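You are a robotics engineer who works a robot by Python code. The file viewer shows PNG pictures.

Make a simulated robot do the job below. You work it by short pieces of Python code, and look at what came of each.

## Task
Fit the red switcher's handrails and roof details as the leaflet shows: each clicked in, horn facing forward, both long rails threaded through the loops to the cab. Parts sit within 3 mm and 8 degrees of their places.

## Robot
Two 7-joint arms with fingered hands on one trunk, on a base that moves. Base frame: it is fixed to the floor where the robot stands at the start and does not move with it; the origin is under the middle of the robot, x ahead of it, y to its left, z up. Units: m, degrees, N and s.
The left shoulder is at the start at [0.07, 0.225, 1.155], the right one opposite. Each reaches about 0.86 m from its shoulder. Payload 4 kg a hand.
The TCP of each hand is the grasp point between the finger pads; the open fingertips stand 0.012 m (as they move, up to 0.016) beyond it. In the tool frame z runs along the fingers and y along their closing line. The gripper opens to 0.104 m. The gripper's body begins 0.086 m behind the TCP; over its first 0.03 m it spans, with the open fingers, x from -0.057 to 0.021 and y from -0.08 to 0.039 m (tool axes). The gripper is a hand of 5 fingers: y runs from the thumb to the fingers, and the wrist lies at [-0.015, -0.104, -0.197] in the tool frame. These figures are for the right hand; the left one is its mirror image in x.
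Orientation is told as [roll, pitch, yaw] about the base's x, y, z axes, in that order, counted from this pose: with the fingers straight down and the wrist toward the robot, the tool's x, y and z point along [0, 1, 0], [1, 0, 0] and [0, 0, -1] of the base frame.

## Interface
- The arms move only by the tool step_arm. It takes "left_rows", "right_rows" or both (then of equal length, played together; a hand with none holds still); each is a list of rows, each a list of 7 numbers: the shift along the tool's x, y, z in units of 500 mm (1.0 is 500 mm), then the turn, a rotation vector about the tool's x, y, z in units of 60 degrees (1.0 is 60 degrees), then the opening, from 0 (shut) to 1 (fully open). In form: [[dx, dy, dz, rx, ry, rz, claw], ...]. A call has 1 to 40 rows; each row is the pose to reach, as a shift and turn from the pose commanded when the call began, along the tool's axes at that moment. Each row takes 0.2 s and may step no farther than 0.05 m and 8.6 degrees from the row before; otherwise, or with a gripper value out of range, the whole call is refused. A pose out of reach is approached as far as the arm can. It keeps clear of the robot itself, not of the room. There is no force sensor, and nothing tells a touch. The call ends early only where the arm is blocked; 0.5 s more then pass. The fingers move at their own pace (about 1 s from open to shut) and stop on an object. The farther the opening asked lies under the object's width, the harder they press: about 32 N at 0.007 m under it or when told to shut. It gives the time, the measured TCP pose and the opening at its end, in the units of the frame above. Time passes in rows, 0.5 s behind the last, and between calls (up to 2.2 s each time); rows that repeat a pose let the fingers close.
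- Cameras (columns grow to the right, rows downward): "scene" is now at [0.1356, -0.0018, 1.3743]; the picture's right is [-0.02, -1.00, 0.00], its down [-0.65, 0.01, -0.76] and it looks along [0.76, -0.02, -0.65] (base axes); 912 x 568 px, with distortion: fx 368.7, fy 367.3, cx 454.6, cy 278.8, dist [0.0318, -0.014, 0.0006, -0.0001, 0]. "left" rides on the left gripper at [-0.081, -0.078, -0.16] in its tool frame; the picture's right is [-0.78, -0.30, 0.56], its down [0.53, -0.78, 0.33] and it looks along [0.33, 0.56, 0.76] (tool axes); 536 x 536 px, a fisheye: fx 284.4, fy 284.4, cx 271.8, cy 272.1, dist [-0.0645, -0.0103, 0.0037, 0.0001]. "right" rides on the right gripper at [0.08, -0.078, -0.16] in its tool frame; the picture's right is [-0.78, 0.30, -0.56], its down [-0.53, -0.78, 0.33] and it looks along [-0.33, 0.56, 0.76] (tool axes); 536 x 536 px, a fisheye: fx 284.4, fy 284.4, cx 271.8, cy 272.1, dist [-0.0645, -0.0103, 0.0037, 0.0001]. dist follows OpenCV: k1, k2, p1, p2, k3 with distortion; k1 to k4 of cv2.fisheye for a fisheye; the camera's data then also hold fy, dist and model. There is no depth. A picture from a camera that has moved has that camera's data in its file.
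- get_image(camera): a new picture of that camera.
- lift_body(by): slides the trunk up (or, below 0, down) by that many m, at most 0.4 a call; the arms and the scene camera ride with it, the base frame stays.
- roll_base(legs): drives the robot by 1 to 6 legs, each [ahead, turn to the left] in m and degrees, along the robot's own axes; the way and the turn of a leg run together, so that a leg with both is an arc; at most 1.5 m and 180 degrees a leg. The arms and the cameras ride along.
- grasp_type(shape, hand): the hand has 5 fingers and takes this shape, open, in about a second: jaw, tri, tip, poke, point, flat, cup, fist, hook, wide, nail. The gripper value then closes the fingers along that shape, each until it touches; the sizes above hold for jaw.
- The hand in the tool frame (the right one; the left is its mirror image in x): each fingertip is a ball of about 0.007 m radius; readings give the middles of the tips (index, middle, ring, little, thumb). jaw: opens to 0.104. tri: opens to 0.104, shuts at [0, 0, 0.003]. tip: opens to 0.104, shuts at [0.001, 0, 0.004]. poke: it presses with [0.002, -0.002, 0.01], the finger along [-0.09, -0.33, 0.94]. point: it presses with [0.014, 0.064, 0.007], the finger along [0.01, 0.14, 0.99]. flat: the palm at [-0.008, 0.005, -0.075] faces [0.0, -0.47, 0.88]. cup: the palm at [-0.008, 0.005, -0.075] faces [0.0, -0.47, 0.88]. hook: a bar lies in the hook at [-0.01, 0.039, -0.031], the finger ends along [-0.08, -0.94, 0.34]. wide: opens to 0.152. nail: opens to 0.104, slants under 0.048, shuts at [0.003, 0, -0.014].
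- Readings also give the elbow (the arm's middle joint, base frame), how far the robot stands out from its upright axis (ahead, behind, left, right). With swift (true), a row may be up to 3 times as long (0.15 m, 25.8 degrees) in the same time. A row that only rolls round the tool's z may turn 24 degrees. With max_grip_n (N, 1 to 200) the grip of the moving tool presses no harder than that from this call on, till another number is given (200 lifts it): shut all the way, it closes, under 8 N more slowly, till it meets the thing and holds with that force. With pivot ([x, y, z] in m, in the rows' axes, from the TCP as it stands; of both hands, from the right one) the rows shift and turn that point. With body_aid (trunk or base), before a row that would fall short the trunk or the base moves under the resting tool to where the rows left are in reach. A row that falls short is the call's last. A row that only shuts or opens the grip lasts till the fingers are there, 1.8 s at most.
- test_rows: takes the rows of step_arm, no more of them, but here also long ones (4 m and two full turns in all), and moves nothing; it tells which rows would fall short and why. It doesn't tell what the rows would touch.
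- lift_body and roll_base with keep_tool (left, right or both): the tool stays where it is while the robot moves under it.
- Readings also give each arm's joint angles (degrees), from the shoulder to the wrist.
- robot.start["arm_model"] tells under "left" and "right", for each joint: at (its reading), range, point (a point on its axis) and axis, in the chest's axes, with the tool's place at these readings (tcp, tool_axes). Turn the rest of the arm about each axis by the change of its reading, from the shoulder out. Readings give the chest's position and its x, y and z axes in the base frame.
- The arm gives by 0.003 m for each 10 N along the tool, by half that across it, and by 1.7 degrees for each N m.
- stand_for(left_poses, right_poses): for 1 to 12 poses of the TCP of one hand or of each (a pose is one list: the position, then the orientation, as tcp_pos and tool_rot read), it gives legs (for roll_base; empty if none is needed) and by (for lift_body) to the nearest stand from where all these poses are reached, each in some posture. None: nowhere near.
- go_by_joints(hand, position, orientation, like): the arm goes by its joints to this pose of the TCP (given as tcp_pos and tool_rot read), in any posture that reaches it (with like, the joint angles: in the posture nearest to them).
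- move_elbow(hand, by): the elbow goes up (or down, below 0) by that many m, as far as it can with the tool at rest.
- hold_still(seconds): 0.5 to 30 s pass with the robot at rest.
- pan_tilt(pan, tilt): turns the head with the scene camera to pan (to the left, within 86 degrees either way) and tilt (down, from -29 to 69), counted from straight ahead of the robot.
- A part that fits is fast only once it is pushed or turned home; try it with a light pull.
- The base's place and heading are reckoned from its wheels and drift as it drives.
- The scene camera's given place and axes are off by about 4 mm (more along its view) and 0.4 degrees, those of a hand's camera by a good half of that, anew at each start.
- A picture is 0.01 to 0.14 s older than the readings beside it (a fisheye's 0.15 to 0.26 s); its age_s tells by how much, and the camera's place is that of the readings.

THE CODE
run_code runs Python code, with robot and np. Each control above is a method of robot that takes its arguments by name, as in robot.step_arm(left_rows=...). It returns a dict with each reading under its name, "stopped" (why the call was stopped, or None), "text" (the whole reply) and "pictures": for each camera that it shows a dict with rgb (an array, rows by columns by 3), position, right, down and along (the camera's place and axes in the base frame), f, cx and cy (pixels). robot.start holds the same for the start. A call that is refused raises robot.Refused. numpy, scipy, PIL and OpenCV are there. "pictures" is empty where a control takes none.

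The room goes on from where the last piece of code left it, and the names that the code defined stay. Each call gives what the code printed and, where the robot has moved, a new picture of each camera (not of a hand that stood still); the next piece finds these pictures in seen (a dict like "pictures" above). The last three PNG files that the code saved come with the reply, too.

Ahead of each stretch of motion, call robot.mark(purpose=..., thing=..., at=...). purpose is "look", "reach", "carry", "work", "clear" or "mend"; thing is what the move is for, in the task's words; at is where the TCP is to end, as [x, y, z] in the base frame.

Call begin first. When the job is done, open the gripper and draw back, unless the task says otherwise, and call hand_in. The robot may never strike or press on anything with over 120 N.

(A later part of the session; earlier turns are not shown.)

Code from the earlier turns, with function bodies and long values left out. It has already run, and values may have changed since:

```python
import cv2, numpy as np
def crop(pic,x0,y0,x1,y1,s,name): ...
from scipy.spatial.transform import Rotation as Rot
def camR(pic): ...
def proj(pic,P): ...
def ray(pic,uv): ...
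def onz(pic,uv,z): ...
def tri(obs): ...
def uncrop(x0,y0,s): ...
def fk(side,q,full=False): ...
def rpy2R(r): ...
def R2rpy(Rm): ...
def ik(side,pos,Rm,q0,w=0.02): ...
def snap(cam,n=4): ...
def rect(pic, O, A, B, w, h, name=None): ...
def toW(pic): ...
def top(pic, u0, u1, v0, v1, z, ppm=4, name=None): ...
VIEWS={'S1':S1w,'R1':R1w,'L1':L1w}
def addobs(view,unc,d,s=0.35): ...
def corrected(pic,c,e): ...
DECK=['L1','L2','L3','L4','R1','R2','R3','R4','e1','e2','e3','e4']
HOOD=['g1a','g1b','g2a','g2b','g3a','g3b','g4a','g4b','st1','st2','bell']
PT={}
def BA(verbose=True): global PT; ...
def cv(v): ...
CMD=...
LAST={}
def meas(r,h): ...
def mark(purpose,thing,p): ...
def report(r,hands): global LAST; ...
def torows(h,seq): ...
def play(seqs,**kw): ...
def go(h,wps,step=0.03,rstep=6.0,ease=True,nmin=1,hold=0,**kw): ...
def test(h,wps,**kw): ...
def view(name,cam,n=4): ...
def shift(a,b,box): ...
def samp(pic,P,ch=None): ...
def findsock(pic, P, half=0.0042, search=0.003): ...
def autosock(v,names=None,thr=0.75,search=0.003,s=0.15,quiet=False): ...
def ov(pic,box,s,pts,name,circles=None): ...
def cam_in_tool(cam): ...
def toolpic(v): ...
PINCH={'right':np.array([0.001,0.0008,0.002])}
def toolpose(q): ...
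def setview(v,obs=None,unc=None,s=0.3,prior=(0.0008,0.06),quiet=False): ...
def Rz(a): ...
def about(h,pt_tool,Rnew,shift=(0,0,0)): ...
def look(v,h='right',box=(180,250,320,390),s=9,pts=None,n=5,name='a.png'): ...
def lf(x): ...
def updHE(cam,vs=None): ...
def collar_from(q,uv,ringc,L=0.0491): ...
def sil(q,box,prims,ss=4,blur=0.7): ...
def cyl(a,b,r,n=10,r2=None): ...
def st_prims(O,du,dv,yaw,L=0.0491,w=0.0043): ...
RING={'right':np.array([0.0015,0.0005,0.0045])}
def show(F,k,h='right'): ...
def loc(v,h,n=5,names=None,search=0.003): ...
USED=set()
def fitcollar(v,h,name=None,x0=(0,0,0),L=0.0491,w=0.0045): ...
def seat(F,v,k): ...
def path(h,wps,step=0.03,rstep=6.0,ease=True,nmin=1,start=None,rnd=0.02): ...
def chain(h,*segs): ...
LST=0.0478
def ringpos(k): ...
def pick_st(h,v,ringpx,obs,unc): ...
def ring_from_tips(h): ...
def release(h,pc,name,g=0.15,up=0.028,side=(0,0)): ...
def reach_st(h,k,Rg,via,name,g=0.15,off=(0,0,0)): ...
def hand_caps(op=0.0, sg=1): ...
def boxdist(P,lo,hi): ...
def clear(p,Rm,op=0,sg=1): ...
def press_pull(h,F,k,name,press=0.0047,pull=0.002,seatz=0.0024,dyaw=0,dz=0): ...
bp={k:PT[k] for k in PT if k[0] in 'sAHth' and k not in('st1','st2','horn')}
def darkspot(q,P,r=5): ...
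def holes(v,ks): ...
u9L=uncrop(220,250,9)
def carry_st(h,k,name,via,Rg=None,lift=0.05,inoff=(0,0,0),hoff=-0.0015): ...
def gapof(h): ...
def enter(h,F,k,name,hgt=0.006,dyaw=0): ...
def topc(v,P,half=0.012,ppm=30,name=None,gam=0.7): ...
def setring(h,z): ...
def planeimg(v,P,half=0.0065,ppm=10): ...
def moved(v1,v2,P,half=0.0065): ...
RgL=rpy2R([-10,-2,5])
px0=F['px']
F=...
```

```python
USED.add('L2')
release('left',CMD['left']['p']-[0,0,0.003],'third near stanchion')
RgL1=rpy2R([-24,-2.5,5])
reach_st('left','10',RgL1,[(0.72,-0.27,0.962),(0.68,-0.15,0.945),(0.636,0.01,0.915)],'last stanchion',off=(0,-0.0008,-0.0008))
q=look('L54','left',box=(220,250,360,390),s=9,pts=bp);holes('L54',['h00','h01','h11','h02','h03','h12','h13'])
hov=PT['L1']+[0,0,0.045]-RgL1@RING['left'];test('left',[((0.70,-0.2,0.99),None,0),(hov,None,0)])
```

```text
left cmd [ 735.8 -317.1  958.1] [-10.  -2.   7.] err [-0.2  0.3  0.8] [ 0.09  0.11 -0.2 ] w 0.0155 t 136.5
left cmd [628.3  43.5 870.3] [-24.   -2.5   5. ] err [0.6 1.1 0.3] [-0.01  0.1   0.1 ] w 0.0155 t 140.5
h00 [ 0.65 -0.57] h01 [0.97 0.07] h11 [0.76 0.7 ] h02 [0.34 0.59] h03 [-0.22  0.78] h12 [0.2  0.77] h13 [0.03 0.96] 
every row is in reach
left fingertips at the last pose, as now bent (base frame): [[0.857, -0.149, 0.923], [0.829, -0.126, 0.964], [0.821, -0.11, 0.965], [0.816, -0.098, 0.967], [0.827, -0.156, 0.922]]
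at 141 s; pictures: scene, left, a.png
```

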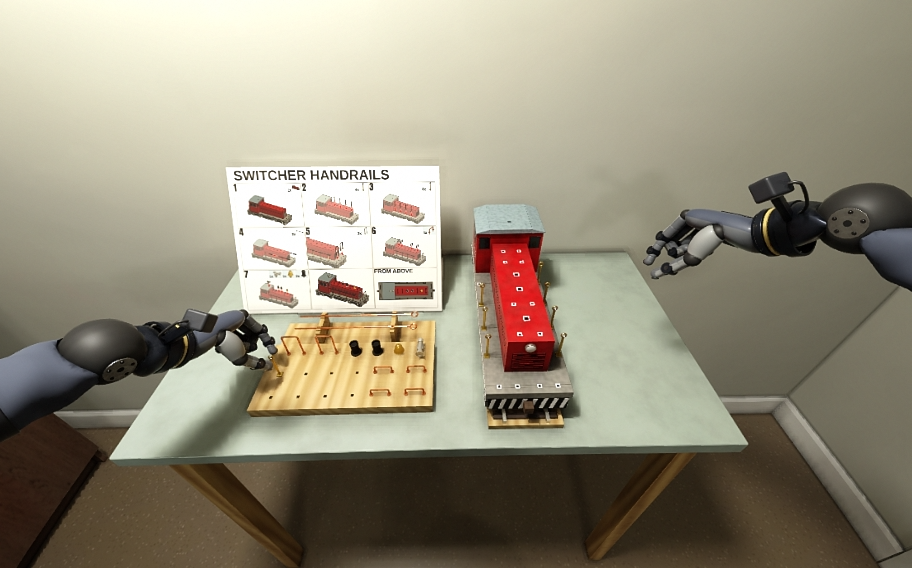

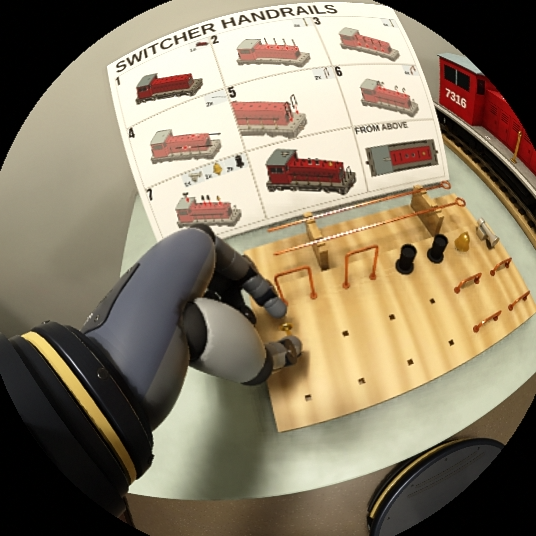

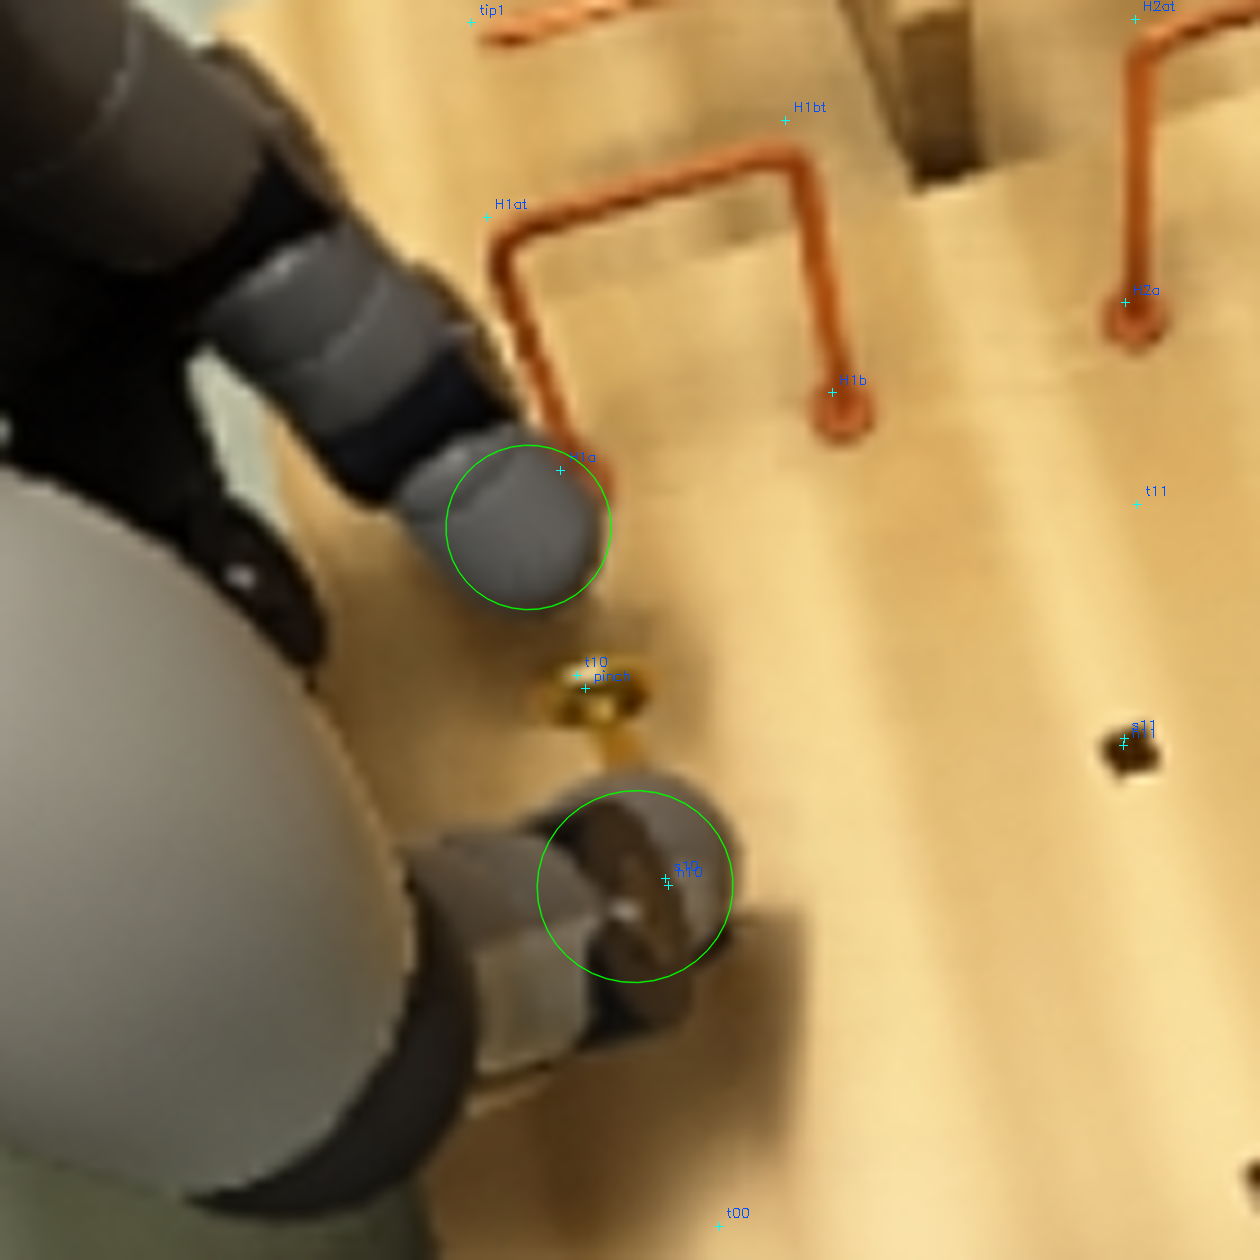

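```python
r=pick_st('left','L54',(596,692),{},u9L)
print('gap',gapof('left'));view('L55','left',3);crop(VIEWS['L55'],250,290,340,370,8,'b.png')
if 0.011<gapof('left')<0.016:
    setring('left',0.004)
    r=carry_st('left','L1','last stanchion to the near socket by the cab',[(0.645,-0.03,0.965),(0.72,-0.20,0.995)],lift=0.068,inoff=(-0.012,0.01,0),hoff=-0.003)
    setring('left',0.004);loc('L56','left');F=fitcollar('L56','left','a.png',L=LST);show(F,'L1','left');topc('L56',F['C'],name='c.png')
```

```text
L54 n 7 rms 0.24 [ 0.   -0.02 -0.1 ] [-0.1  0.8  2. ]
ring [0.628  0.0411 0.868 ] correction [ 0.2 -0.6 -1.7]
left cmd [628.5  42.9 868.6] [-24.   -2.5   5. ] err [-0.3  1.9  1. ] [-0.01  0.1   0.1 ] w 0.0001 t 142.2
[-0.0022, 0.0068, 0.0045] [-0.0002, -0.0053, 0.0025]
gap 0.01242618203632958
clearance 4.5
left cmd [ 789.4 -316.5  944.7] [-24.   -2.5   5. ] err [-1.6  2.6 -0.7] [-0.01  0.1   0.1 ] w 0.0 t 147.7
[-0.001, 0.0074, 0.0041] [-0.0002, -0.0053, 0.0025]
L56 n 9 rms 0.07 [0.03 0.05 0.1 ] [0.2 0.3 0.6]
ring-sock [-3.74  1.72 65.28] collar-sock [-5.34  0.3  17.53] tip-sock [-5.64  0.03  8.54] tilt [-1.9 -1.7] yaw -3.0 px [295.54 348.12] tool-cmd [-1.03  1.2   0.77] cost -81.9
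at 148 s; pictures: scene, left, b.png, a.png, c.png
```

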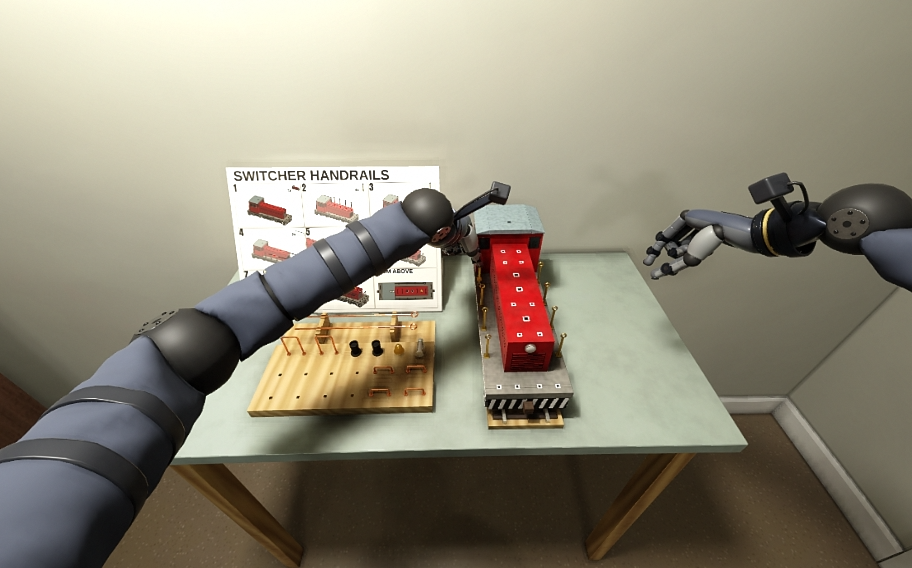

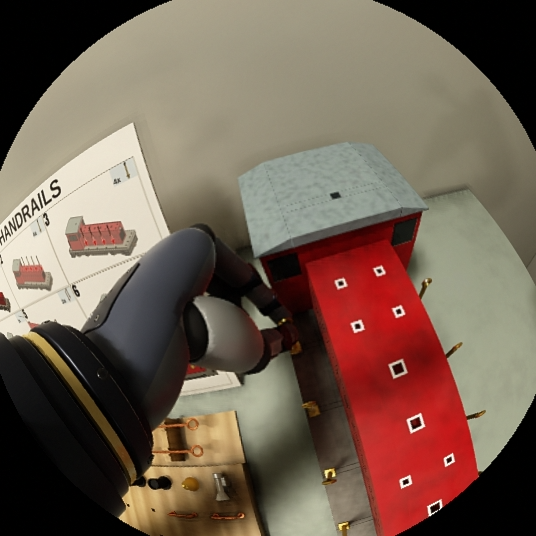

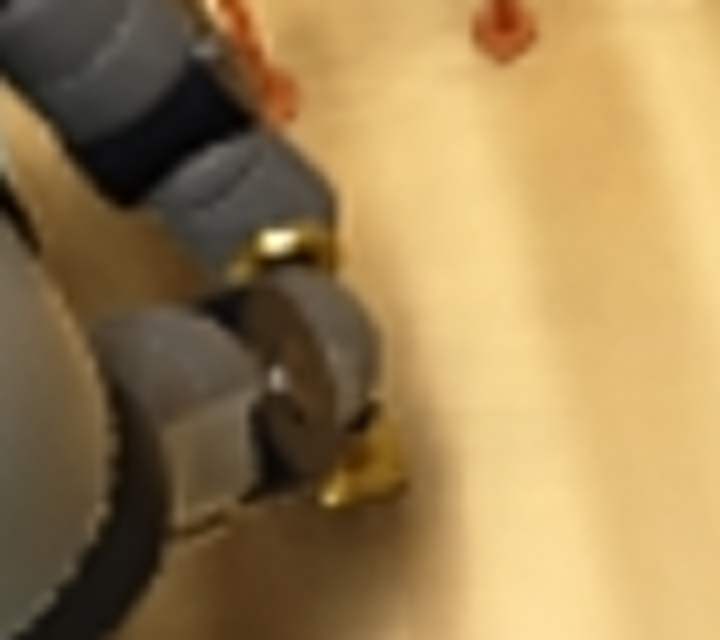

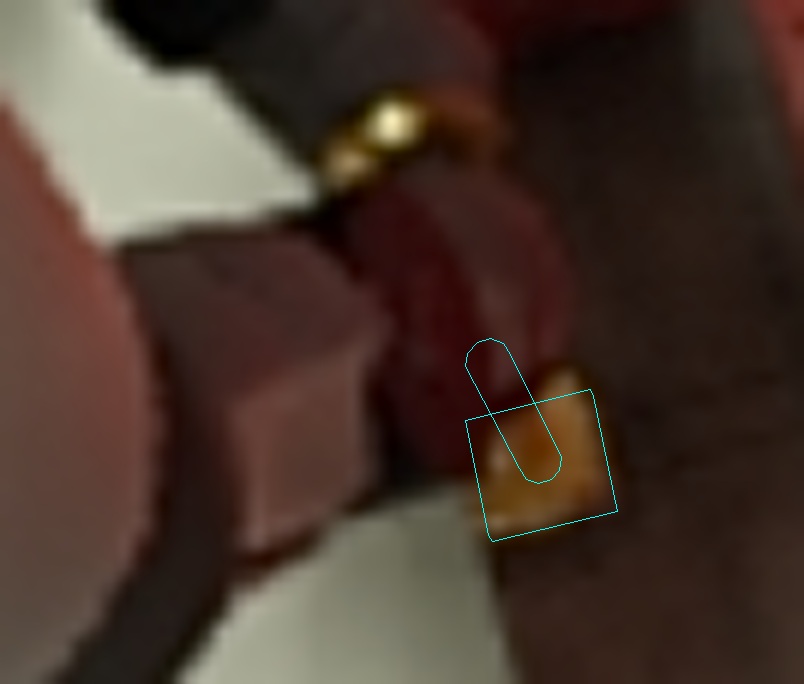

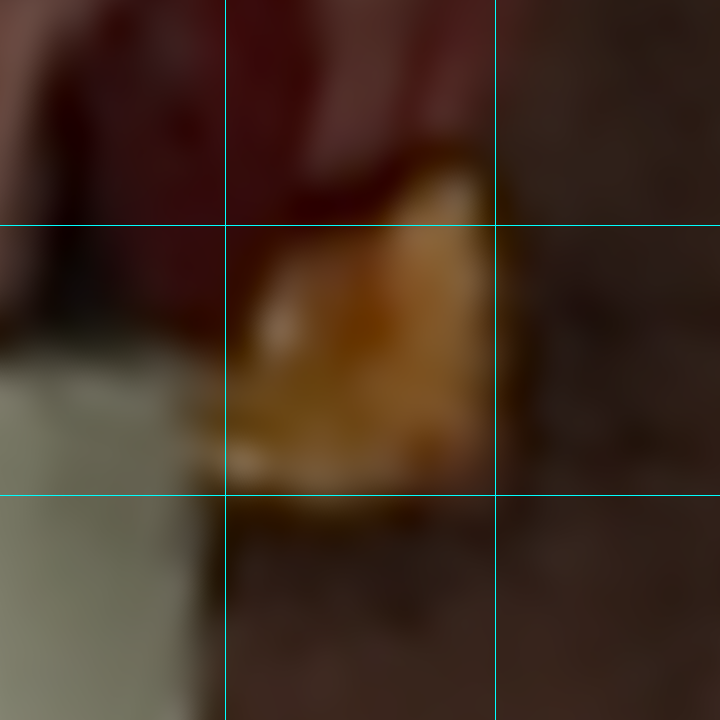

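```python
def adj(F,du,dv):
    F=dict(F);F['C']=F['C']+[du/1000,dv/1000,0];F['ax']=(F['C']-F['O'])/np.linalg.norm(F['C']-F['O']);F['tip']=F['C']+F['ax']*0.009;return F
px0=F['px'];F=adj(F,1.0,0.5);enter('left',F,'L1','last stanchion into its socket',hgt=0.006);print(clear(CMD['left']['p'],CMD['left']['R'],0,-1))
loc('L57','left');F=fitcollar('L57','left','a.png',L=LST);F=adj(F,1.0,0.5);show(F,'L1','left');topc('L57',F['C'],name='c.png');
```

```text
left cmd [ 793.8 -317.1  933.2] [-24.   -2.5   5. ] err [-0.8  0.2  0.9] [-0.11  0.09 -0.1 ] w 0.0 t 149.2
[-0.0025, 0.0046, 0.0036] [0.0, -0.0052, 0.0016]
{'cab': 6.0, 'roof': 2.1, 'roof2': 24.1, 'hood': 17.4}
L57 n 8 rms 0.06 [0.09 0.04 0.06] [ 1.3 -0.4  2.8]
ring-sock [ 1.15  0.6  56.32] collar-sock [ 2.21 -1.49  8.59] tip-sock [ 2.41 -1.89 -0.4 ] tilt [ 1.3 -2.5] yaw 0.7 px [296.32 345.96] tool-cmd [-0.56  0.75  3.34] cost -70.9
at 149 s; pictures: scene, left, a.png, c.png
```

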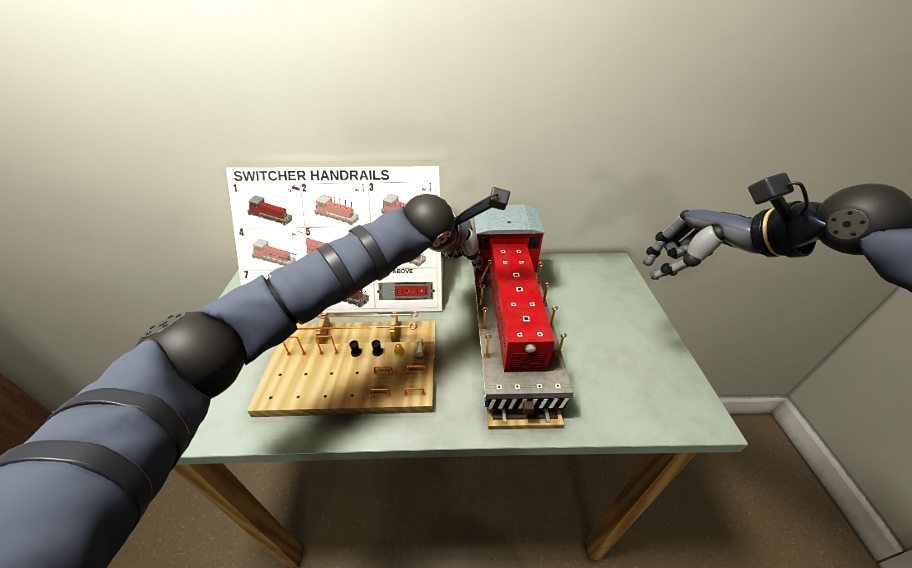

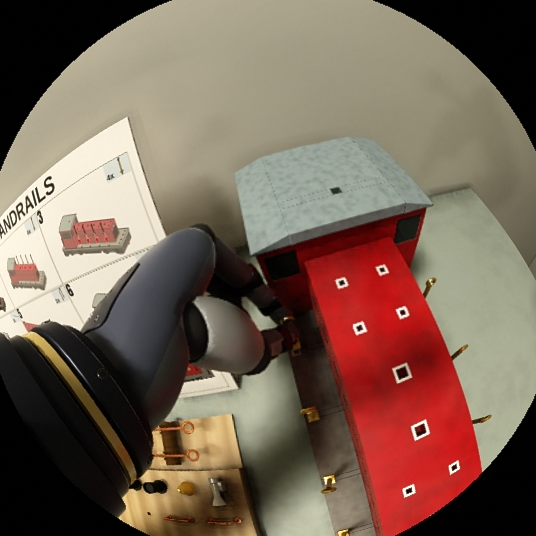

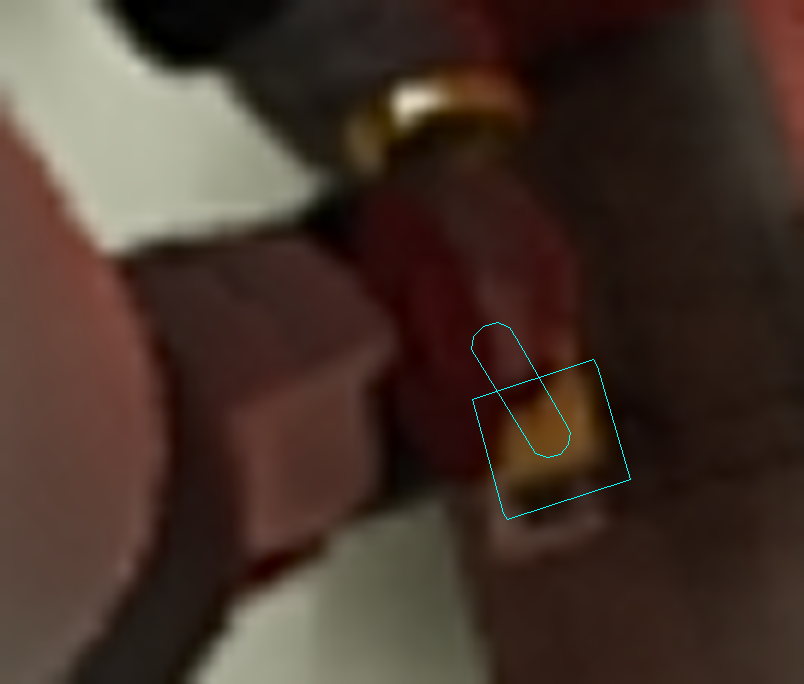

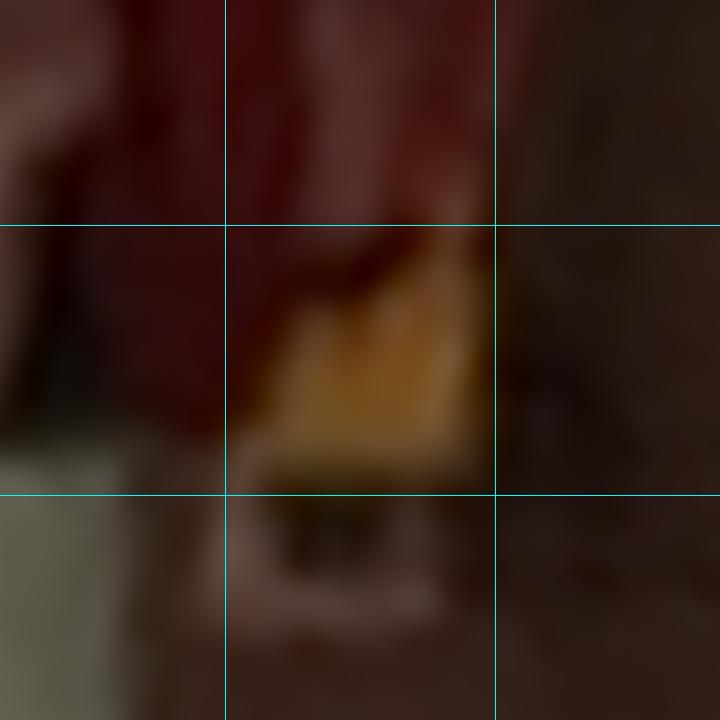

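```python
c=CMD['left'];p=c['p']+[-0.0012,0.0005,0.0045];mark('mend','last stanchion, lift the pin off the deck',p)
r=play({'left':[(c['p']+[0,0,0.0035],c['R'],0),(p,c['R'],0),(p,c['R'],0)]});print(r['left_fingertips'][0],r['left_fingertips'][4])
loc('L58','left');F=fitcollar('L58','left','a.png',L=LST);show(F,'L1','left');topc('L58',F['C'],name='c.png');
view('S58','scene',4);autosock('S58',[k for k in HOOD+DECK[8:]],thr=0.85,quiet=True);setview('S58')
ov(cv('S58'),(455,230,510,305),16,{'L1':PT['L1'],'C':F['C'],'O':F['O']},'b.png');
```

```text
left cmd [ 792.6 -316.6  937.7] [-24.   -2.5   5. ] err [-1.2  0.4 -0.7] [-0.01  0.1   0.  ] w 0.0 t 150.0
[-0.0021, 0.0051, 0.0035] [-0.0001, -0.0046, 0.0013]
L58 n 8 rms 0.04 [0.04 0.02 0.04] [1.8 0.8 0.7]
ring-sock [ 0.19  1.36 57.66] collar-sock [ 6.33 -7.43 11.08] tip-sock [ 7.48 -9.09  2.31] tilt [  7.4 -10.5] yaw -5.5 px [301.59 337.06] tool-cmd [-0.33  1.    0.18] cost -59.9
S58 n 11 rms 0.09 [-0.01  0.    0.  ] [ 0.2  0.1 -0.1]
at 150 s; pictures: scene, left, a.png, c.png, b.png
```

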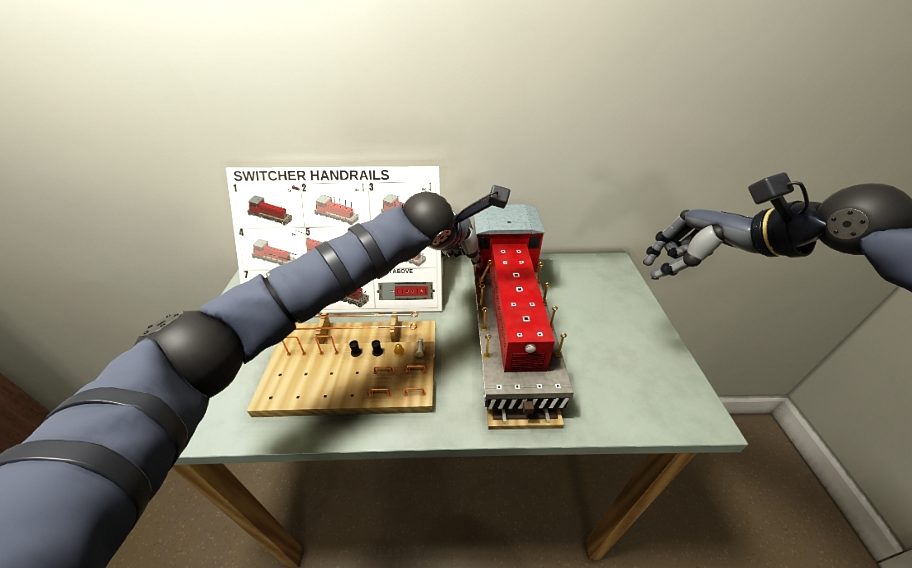

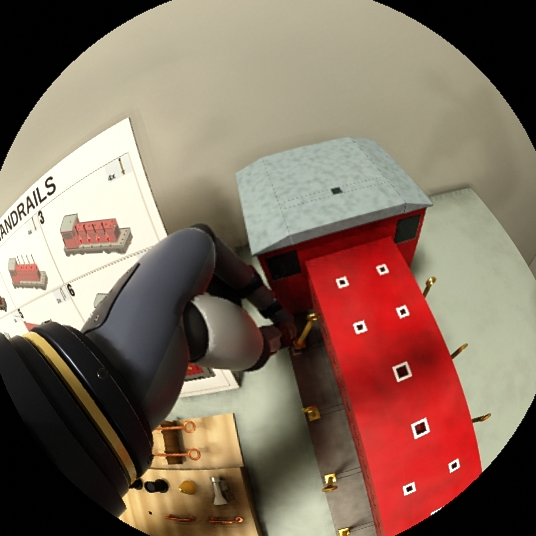

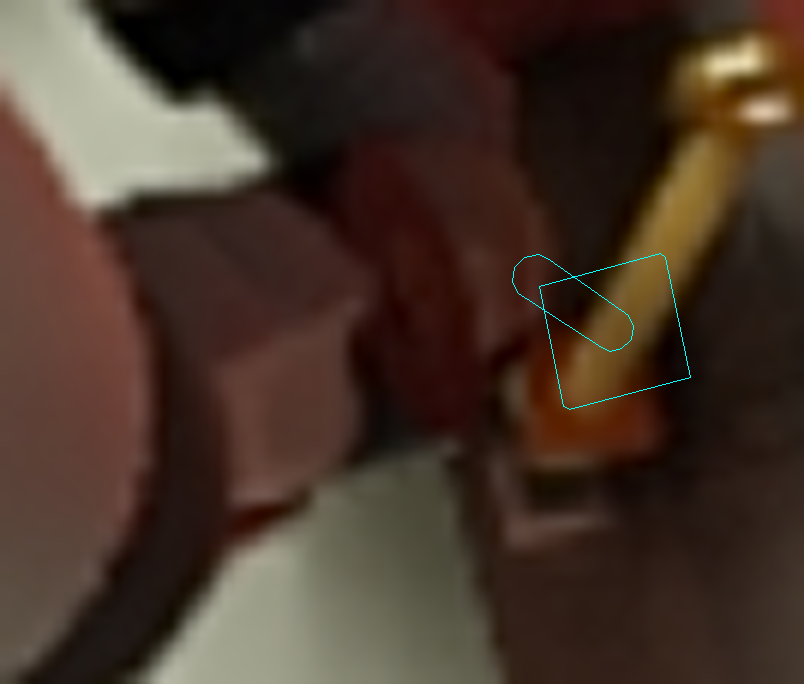

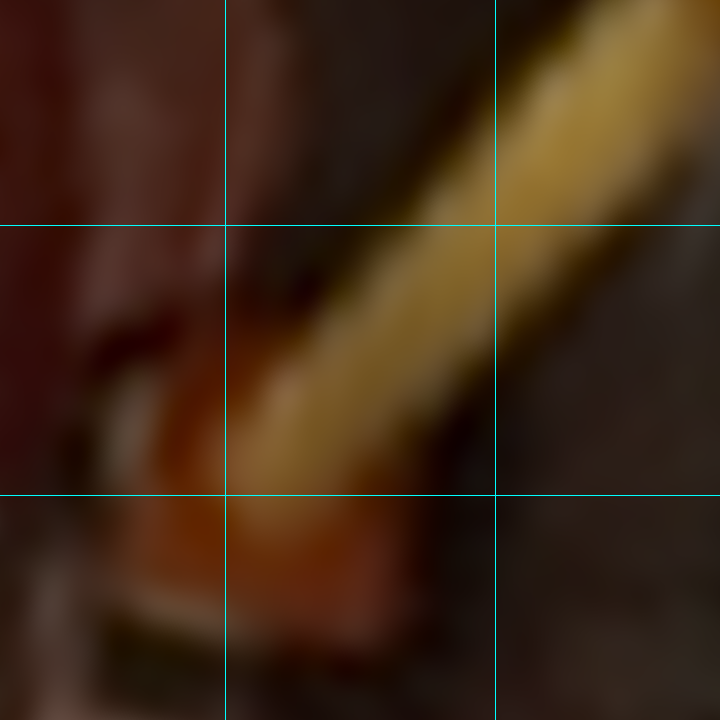

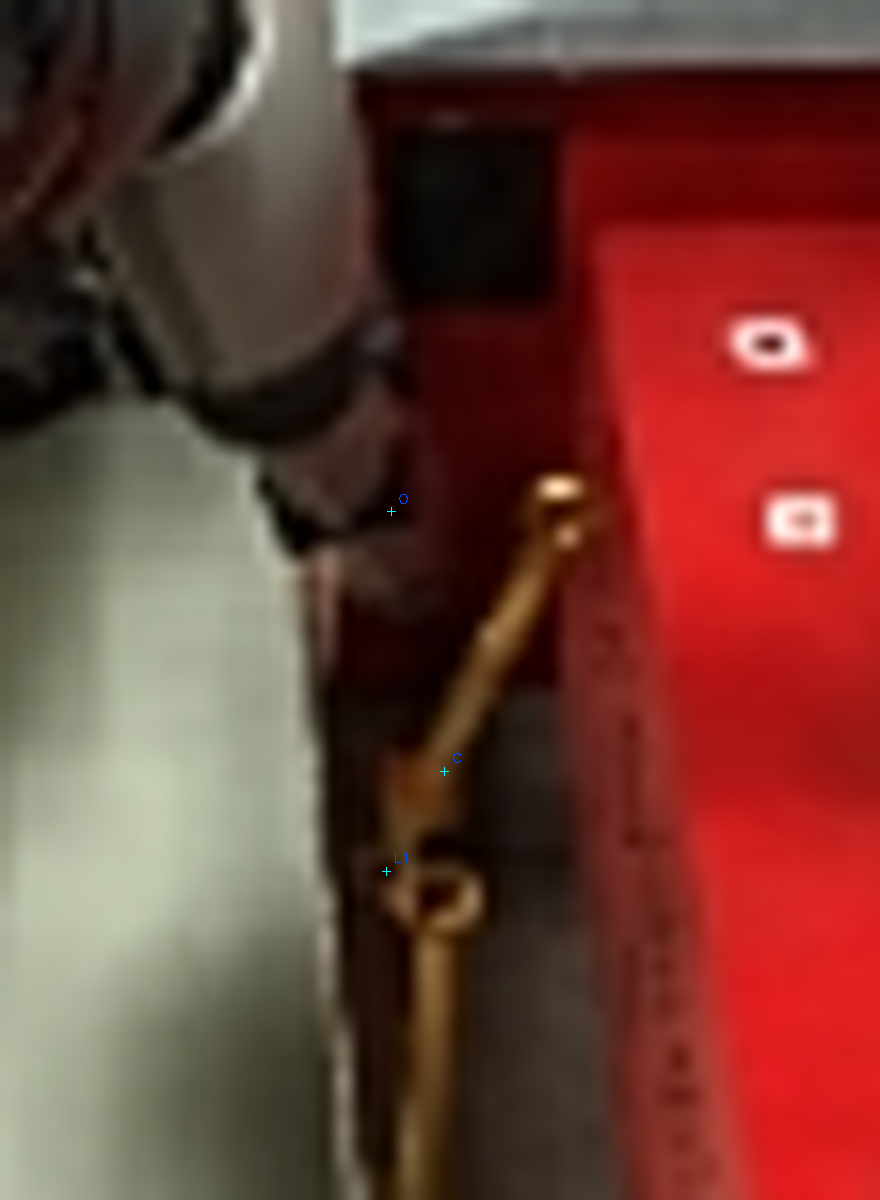

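```python
view('L59','left',8);autosock('L59',HOOD,thr=0.82,quiet=True);setview('L59',prior=(0.001,0.06))
view('S59','scene',8);autosock('S59',HOOD+DECK[8:],thr=0.85,quiet=True);setview('S59')
def gcrop(v,box,s,name,gam=0.6):
    q=dict(cv(v));q['rgb']=(255*(q['f32']/255)**gam).astype(np.uint8);crop(q,*box,s,name)
gcrop('L59',(275,300,335,365),18,'a.png');gcrop('S59',(468,250,502,295),26,'b.png')
print(LAST['time_s'])
```

```text
L59 n 8 rms 0.04 [0.04 0.02 0.04] [1.8 0.8 0.7]
S59 n 11 rms 0.09 [-0.01  0.    0.  ] [ 0.2  0.1 -0.1]
150.0
at 150 s; pictures: a.png, b.png
```

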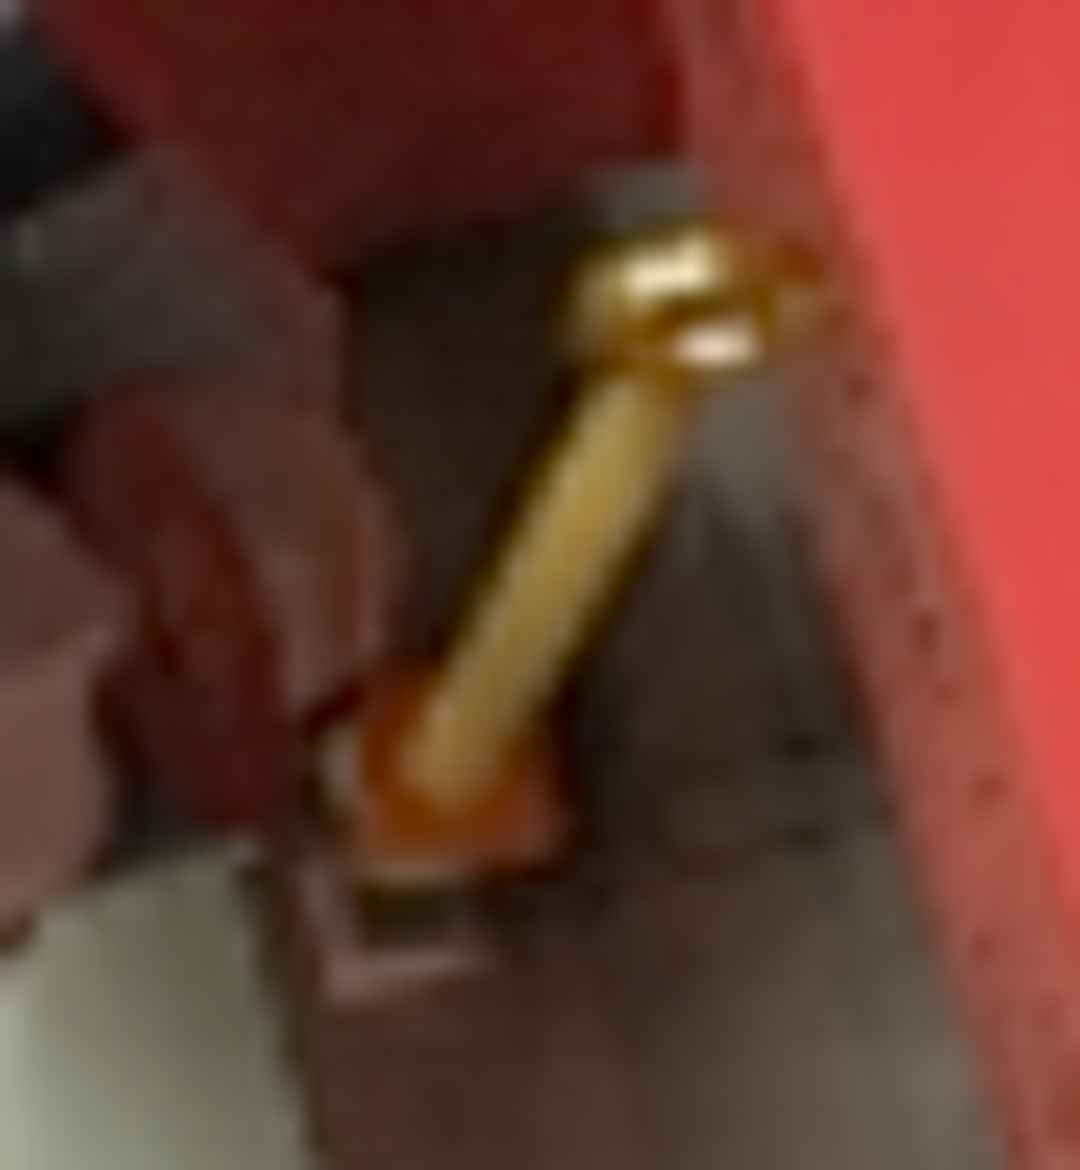

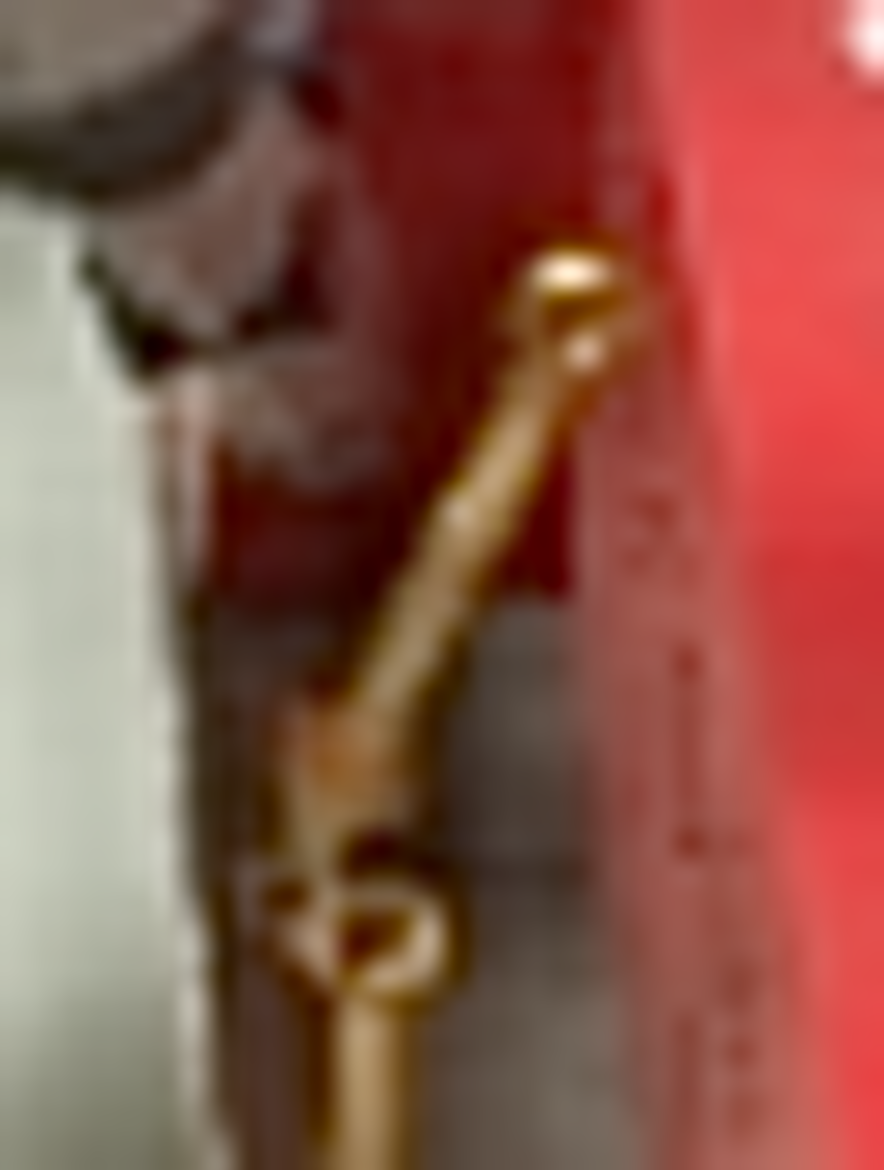

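```python
ua=uncrop(275,300,18);ub=uncrop(468,250,26)
Pr,e=tri([(cv('L59'),ua(692,302)),(cv('S59'),ub(574,312))]);print('ring',(Pr-PT['L1'])*1000,e)
Pc,e=tri([(cv('L59'),ua(450,770)),(cv('S59'),ub(347,765))]);print('collar',(Pc-PT['L1'])*1000,e,np.linalg.norm(Pr-Pc))
ax=(Pc-Pr)/np.linalg.norm(Pc-Pr);print('axis',ax,np.degrees(np.arcsin(ax[:2])),'tip',(Pc+ax*(Pc[2]-PT['L1'][2])/-ax[2]-PT['L1'])*1000)
print('ring ends',(onz(cv('L59'),[ua(570,315),ua(815,287)],Pr[2])-PT['L1'])*1000)
print('L2 ring',(onz(cv('S59'),ub(375,935),PT['L2'][2]+0.05)-PT['L2'])*1000)
for rp in[(-24,-8,5),(-24,-14,5),(-30,-10,15),(-35,-8,20),(-24,-10,25),(-40,-8,5),(-30,-12,0)]:
    Rm=rpy2R(rp);p=Pr+[0,0.002,0]-Rm@PINCH['left'];print(rp,clear(p,Rm,0,-1),clear(p,Rm,5,-1))
```

```text
ring [  0.5316 -19.3341  56.7726] [array([-0.3,  0. ]), array([0.1, 0. ])]
collar [ 2.1642 -4.4041 11.3799] [array([-0.2,  0. ]), array([0.1, 0. ])] 0.04781288459606924
axis [ 0.0341  0.3123 -0.9494] [ 1.9568 18.1955] tip [ 2.5735 -0.6611  0.    ]
ring ends [[  1.4899 -14.898   56.7726]
 [ -0.4329 -24.1872  56.7726]]
L2 ring [[-0.8099 -0.0477 50.    ]]
(-24, -8, 5) {'cab': 6.8, 'roof': 3.0, 'roof2': 9.1, 'hood': 0.6} {'cab': 4.1, 'roof': 0.7, 'roof2': 7.6, 'hood': 0.1}
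(-24, -14, 5) {'cab': 10.8, 'roof': 6.8, 'roof2': 11.4, 'hood': 0.6} {'cab': 8.1, 'roof': 4.1, 'roof2': 9.5, 'hood': 0.1}
(-30, -10, 15) {'cab': 11.3, 'roof': 7.9, 'roof2': 16.9, 'hood': -0.6} {'cab': 8.7, 'roof': 5.3, 'roof2': 15.8, 'hood': -1.9}
(-35, -8, 20) {'cab': 12.8, 'roof': 9.7, 'roof2': 21.4, 'hood': -1.2} {'cab': 10.4, 'roof': 7.4, 'roof2': 20.5, 'hood': -2.9}
(-24, -10, 25) {'cab': 13.7, 'roof': 9.9, 'roof2': 17.5, 'hood': -3.8} {'cab': 11.2, 'roof': 7.4, 'roof2': 16.6, 'hood': -5.2}
(-40, -8, 5) {'cab': 7.0, 'roof': 3.8, 'roof2': 17.7, 'hood': 0.7} {'cab': 4.3, 'roof': 1.5, 'roof2': 16.7, 'hood': 0.2}
(-30, -12, 0) {'cab': 8.1, 'roof': 4.5, 'roof2': 11.3, 'hood': 0.8} {'cab': 5.4, 'roof': 1.9, 'roof2': 9.5, 'hood': 0.8}
at 150 s; pictures: none, as the robot has not moved
```

```python
RingL=Pr.copy()
for rp in[(-8,-20,6),(-10,-18,8),(-12,-16,8),(-14,-16,6),(-16,-14,6),(-20,-12,6)]:
    Rm=rpy2R(rp);p=RingL+[0,0.002,0]-Rm@PINCH['left'];print(rp,clear(p,Rm,0,-1),clear(p,Rm,6,-1))
T=toolpic('L56');pts={}
for a in(18,24,28,32,36,42,48):
    pts[str(a)]=np.array([-0.0013,0.001,0.004])+0.0478*np.array([np.sin(np.radians(a)),-0.035,np.cos(np.radians(a))])
T['rgb']=(255*(T['f32']/255)**0.7).astype(np.uint8);ov(T,(250,305,320,370),14,pts,'a.png');
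```

```text
(-8, -20, 6) {'cab': 14.8, 'roof': 10.6, 'roof2': 10.8, 'hood': -1.3} {'cab': 11.7, 'roof': 7.5, 'roof2': 7.8, 'hood': -1.8}
(-10, -18, 8) {'cab': 13.6, 'roof': 9.4, 'roof2': 10.0, 'hood': -1.4} {'cab': 10.5, 'roof': 6.3, 'roof2': 7.1, 'hood': -1.9}
(-12, -16, 8) {'cab': 12.3, 'roof': 8.1, 'roof2': 9.2, 'hood': -0.3} {'cab': 9.2, 'roof': 5.0, 'roof2': 6.4, 'hood': -0.9}
(-14, -16, 6) {'cab': 12.2, 'roof': 8.0, 'roof2': 9.3, 'hood': 0.3} {'cab': 9.0, 'roof': 4.8, 'roof2': 6.6, 'hood': -0.3}
(-16, -14, 6) {'cab': 10.8, 'roof': 6.7, 'roof2': 8.7, 'hood': 0.3} {'cab': 7.6, 'roof': 3.5, 'roof2': 6.1, 'hood': -0.3}
(-20, -12, 6) {'cab': 9.6, 'roof': 5.6, 'roof2': 9.2, 'hood': 0.4} {'cab': 6.4, 'roof': 2.3, 'roof2': 6.9, 'hood': -0.2}
at 150 s; pictures: a.png
```

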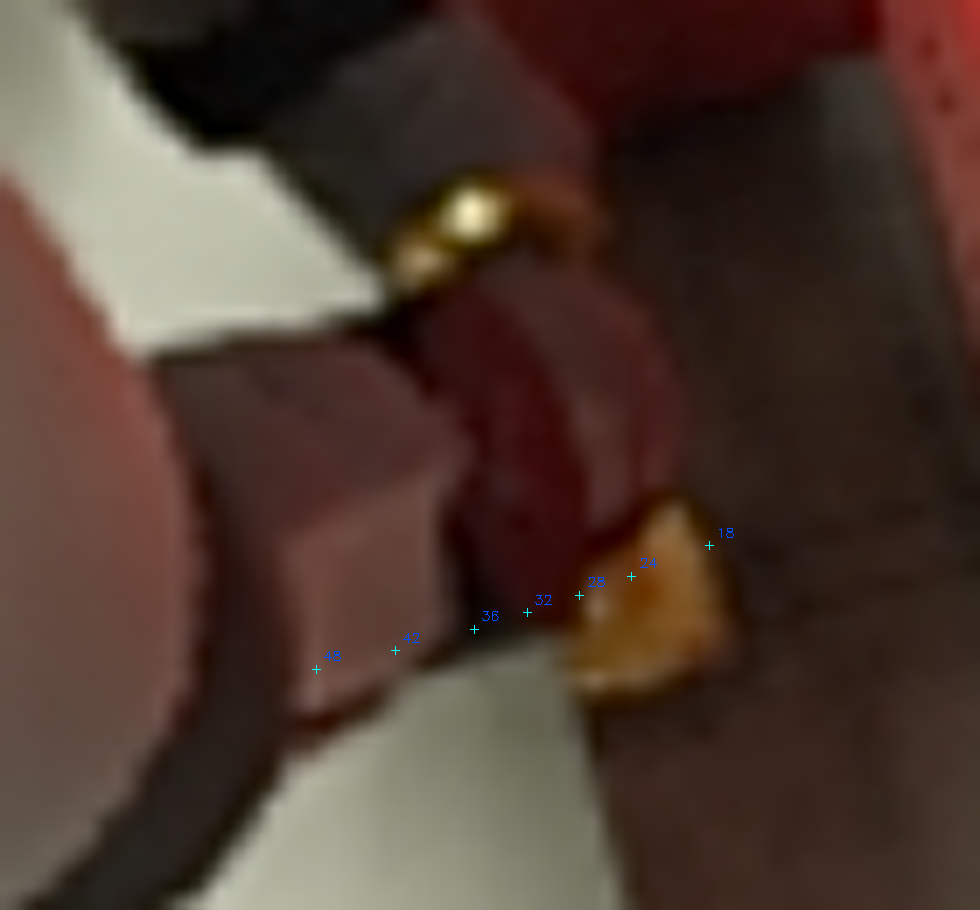

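```python
Rm=rpy2R([-16,-14,6]);PINCH['left']=np.array([-0.0013,0.0,0.0045])
tgt=RingL+[0,0.0018,0]-Rm@PINCH['left']-np.array([-0.0005,0.0008,0.0015])
mark('mend','last stanchion, take it by its loop again',tgt)
c=CMD['left'];pre=tgt+[0,0.007,0]
s=[(c['p']+[-0.001,0,0],c['R']@Rot.from_rotvec(0.35*Rot.from_matrix(c['R'].T@Rm).as_rotvec()).as_matrix(),0.12)]
s+=path('left',[(pre+[0,0.004,0],Rm,0.12)],start=s[-1],rstep=5,ease=False)+[(pre+[0,0.0008,0],Rm,0.12),(pre,Rm,0.12),(pre,Rm,0.12)]
print([clear(p,R_,6,-1)['roof'] for p,R_,g in s])
r=play({'left':s});print(r['left_fingertips'][0],r['left_fingertips'][4])
q=loc('L60','left');tp,tR=toolpose(q);print('pinch-ring',(tp+tR@PINCH['left']-RingL)*1000)
q=dict(q);q['rgb']=(255*(q['f32']/255)**0.7).astype(np.uint8)
ov(q,(255,290,335,370),13,{'ring':RingL,'collar':Pc,'pinch':tp+tR@PINCH['left'],'L1':PT['L1']},'a.png',[(tp+tR@np.array(r['left_fingertips'][i]),rr) for i,rr in((0,0.0065),(4,0.0072))]);
```

```text
[1.7, 1.7, 2.8, 2.8, 2.8, 2.8]
left cmd [ 793.6 -328.6  936.3] [-16. -14.   6.] err [-1.2  0.7 -0.7] [-0.2   0.08  0.15] w 0.0107 t 151.3
[-0.0011, 0.0137, 0.0037] [-0.0004, -0.0143, 0.0033]
L60 n 8 rms 0.05 [0.   0.   0.03] [1.3 2.3 0.3]
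pinch-ring [-0.7986  9.0916 -1.1417]
at 151 s; pictures: scene, left, a.png
```

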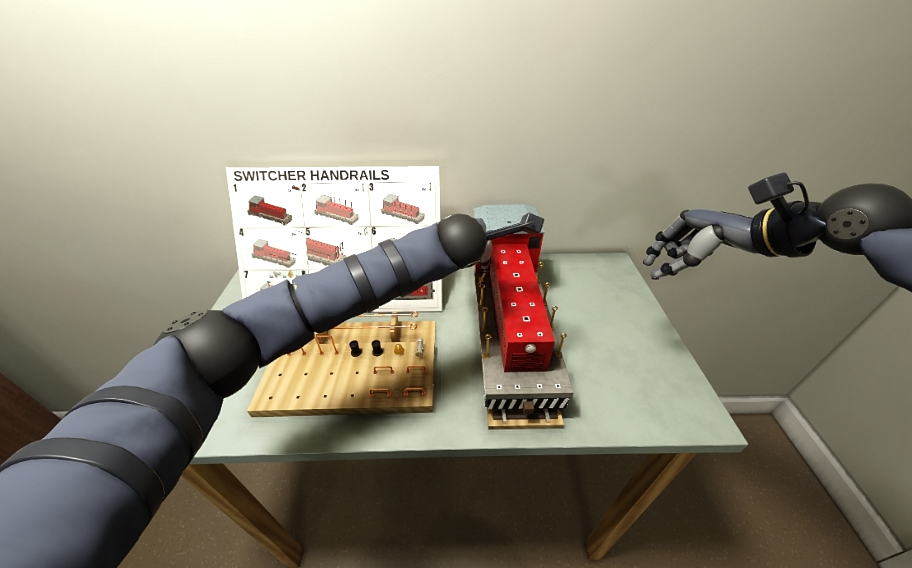

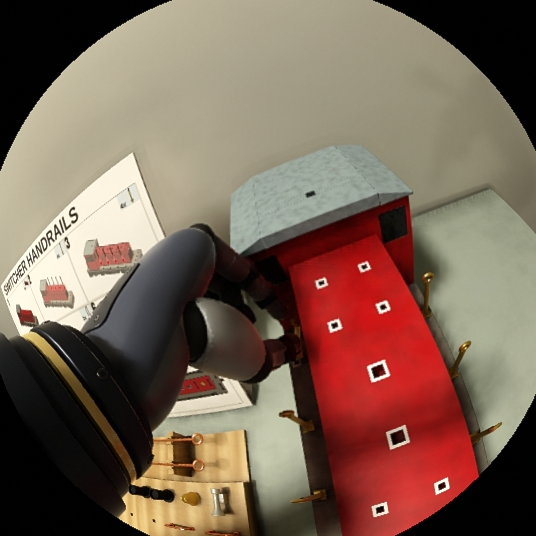

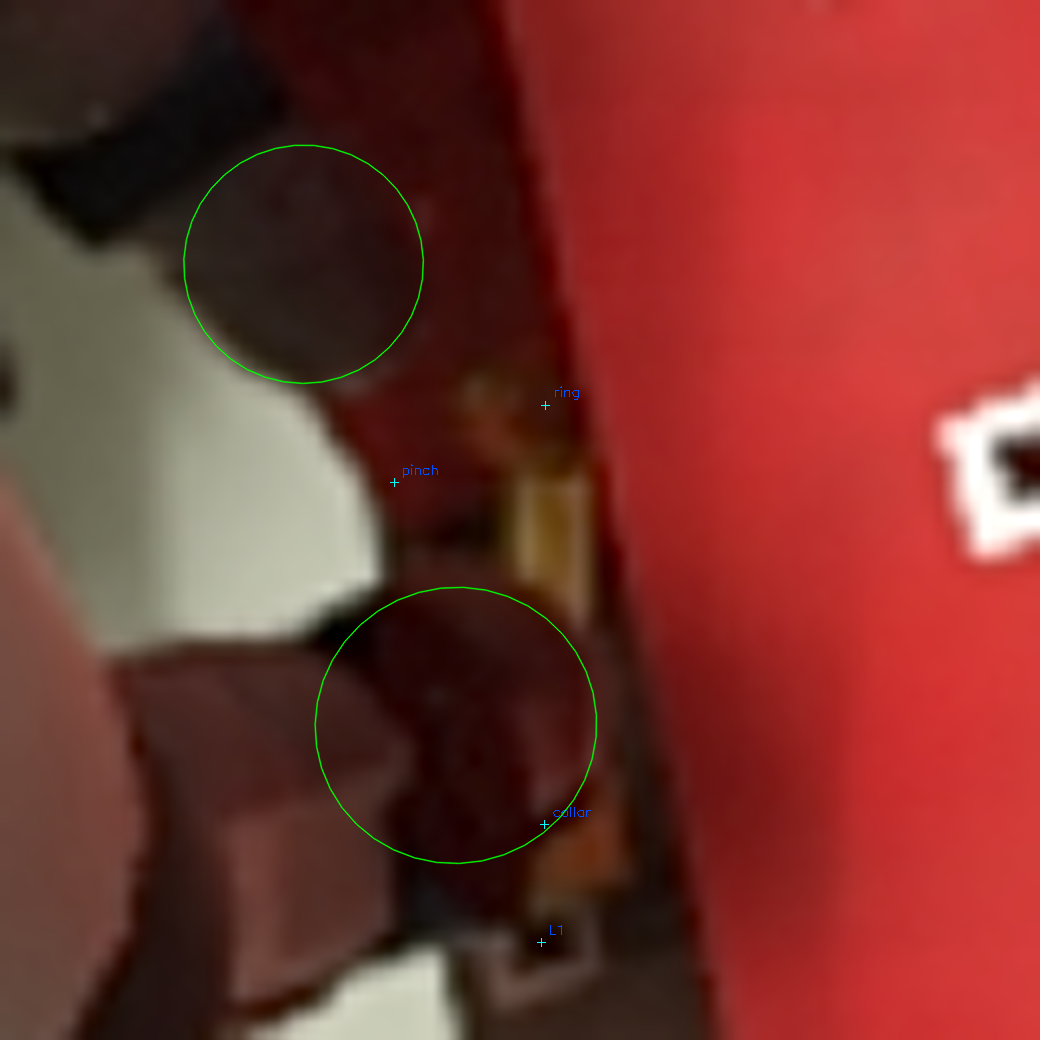

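```python
c=CMD['left'];p=c['p']+[0.0007,-0.0075,0.0013];mark('mend','last stanchion, take it by its loop again',p)
r=play({'left':[(c['p']+(p-c['p'])*f,c['R'],0.12) for f in(0.55,0.9,1,1)]+[(p,c['R'],0),(p,c['R'],0)]},max_grip_n=4);print(r['left_fingertips'][0],r['left_fingertips'][4],gapof('left'))
q=loc('L61','left');tp,tR=toolpose(q);print('pinch-ring',(tp+tR@PINCH['left']-RingL)*1000)
q=dict(q);q['rgb']=(255*(q['f32']/255)**0.6).astype(np.uint8)
ov(q,(255,290,335,370),13,{'ring':RingL,'collar':Pc,'pinch':tp+tR@PINCH['left'],'L1':PT['L1']},'a.png')
view('S61','scene',6);autosock('S61',HOOD+DECK[8:],thr=0.85,quiet=True);setview('S61');gcrop('S61',(468,250,502,295),22,'b.png')
```

```text
left cmd [ 794.3 -336.1  937.6] [-16. -14.   6.] err [0.2 2.2 0.7] [-0.31  0.17  0.13] w 0.0 t 153.2
[-0.002, 0.0032, 0.004] [-0.0001, -0.0095, 0.004] 0.012841339493993607
L61 n 8 rms 0.06 [-0.   -0.01  0.01] [0.7 1.2 0.3]
pinch-ring [0.2464 1.6944 0.3826]
S61 n 11 rms 0.09 [-0.01 -0.   -0.01] [ 0.3  0.  -0.2]
at 153 s; pictures: scene, left, a.png, b.png
```

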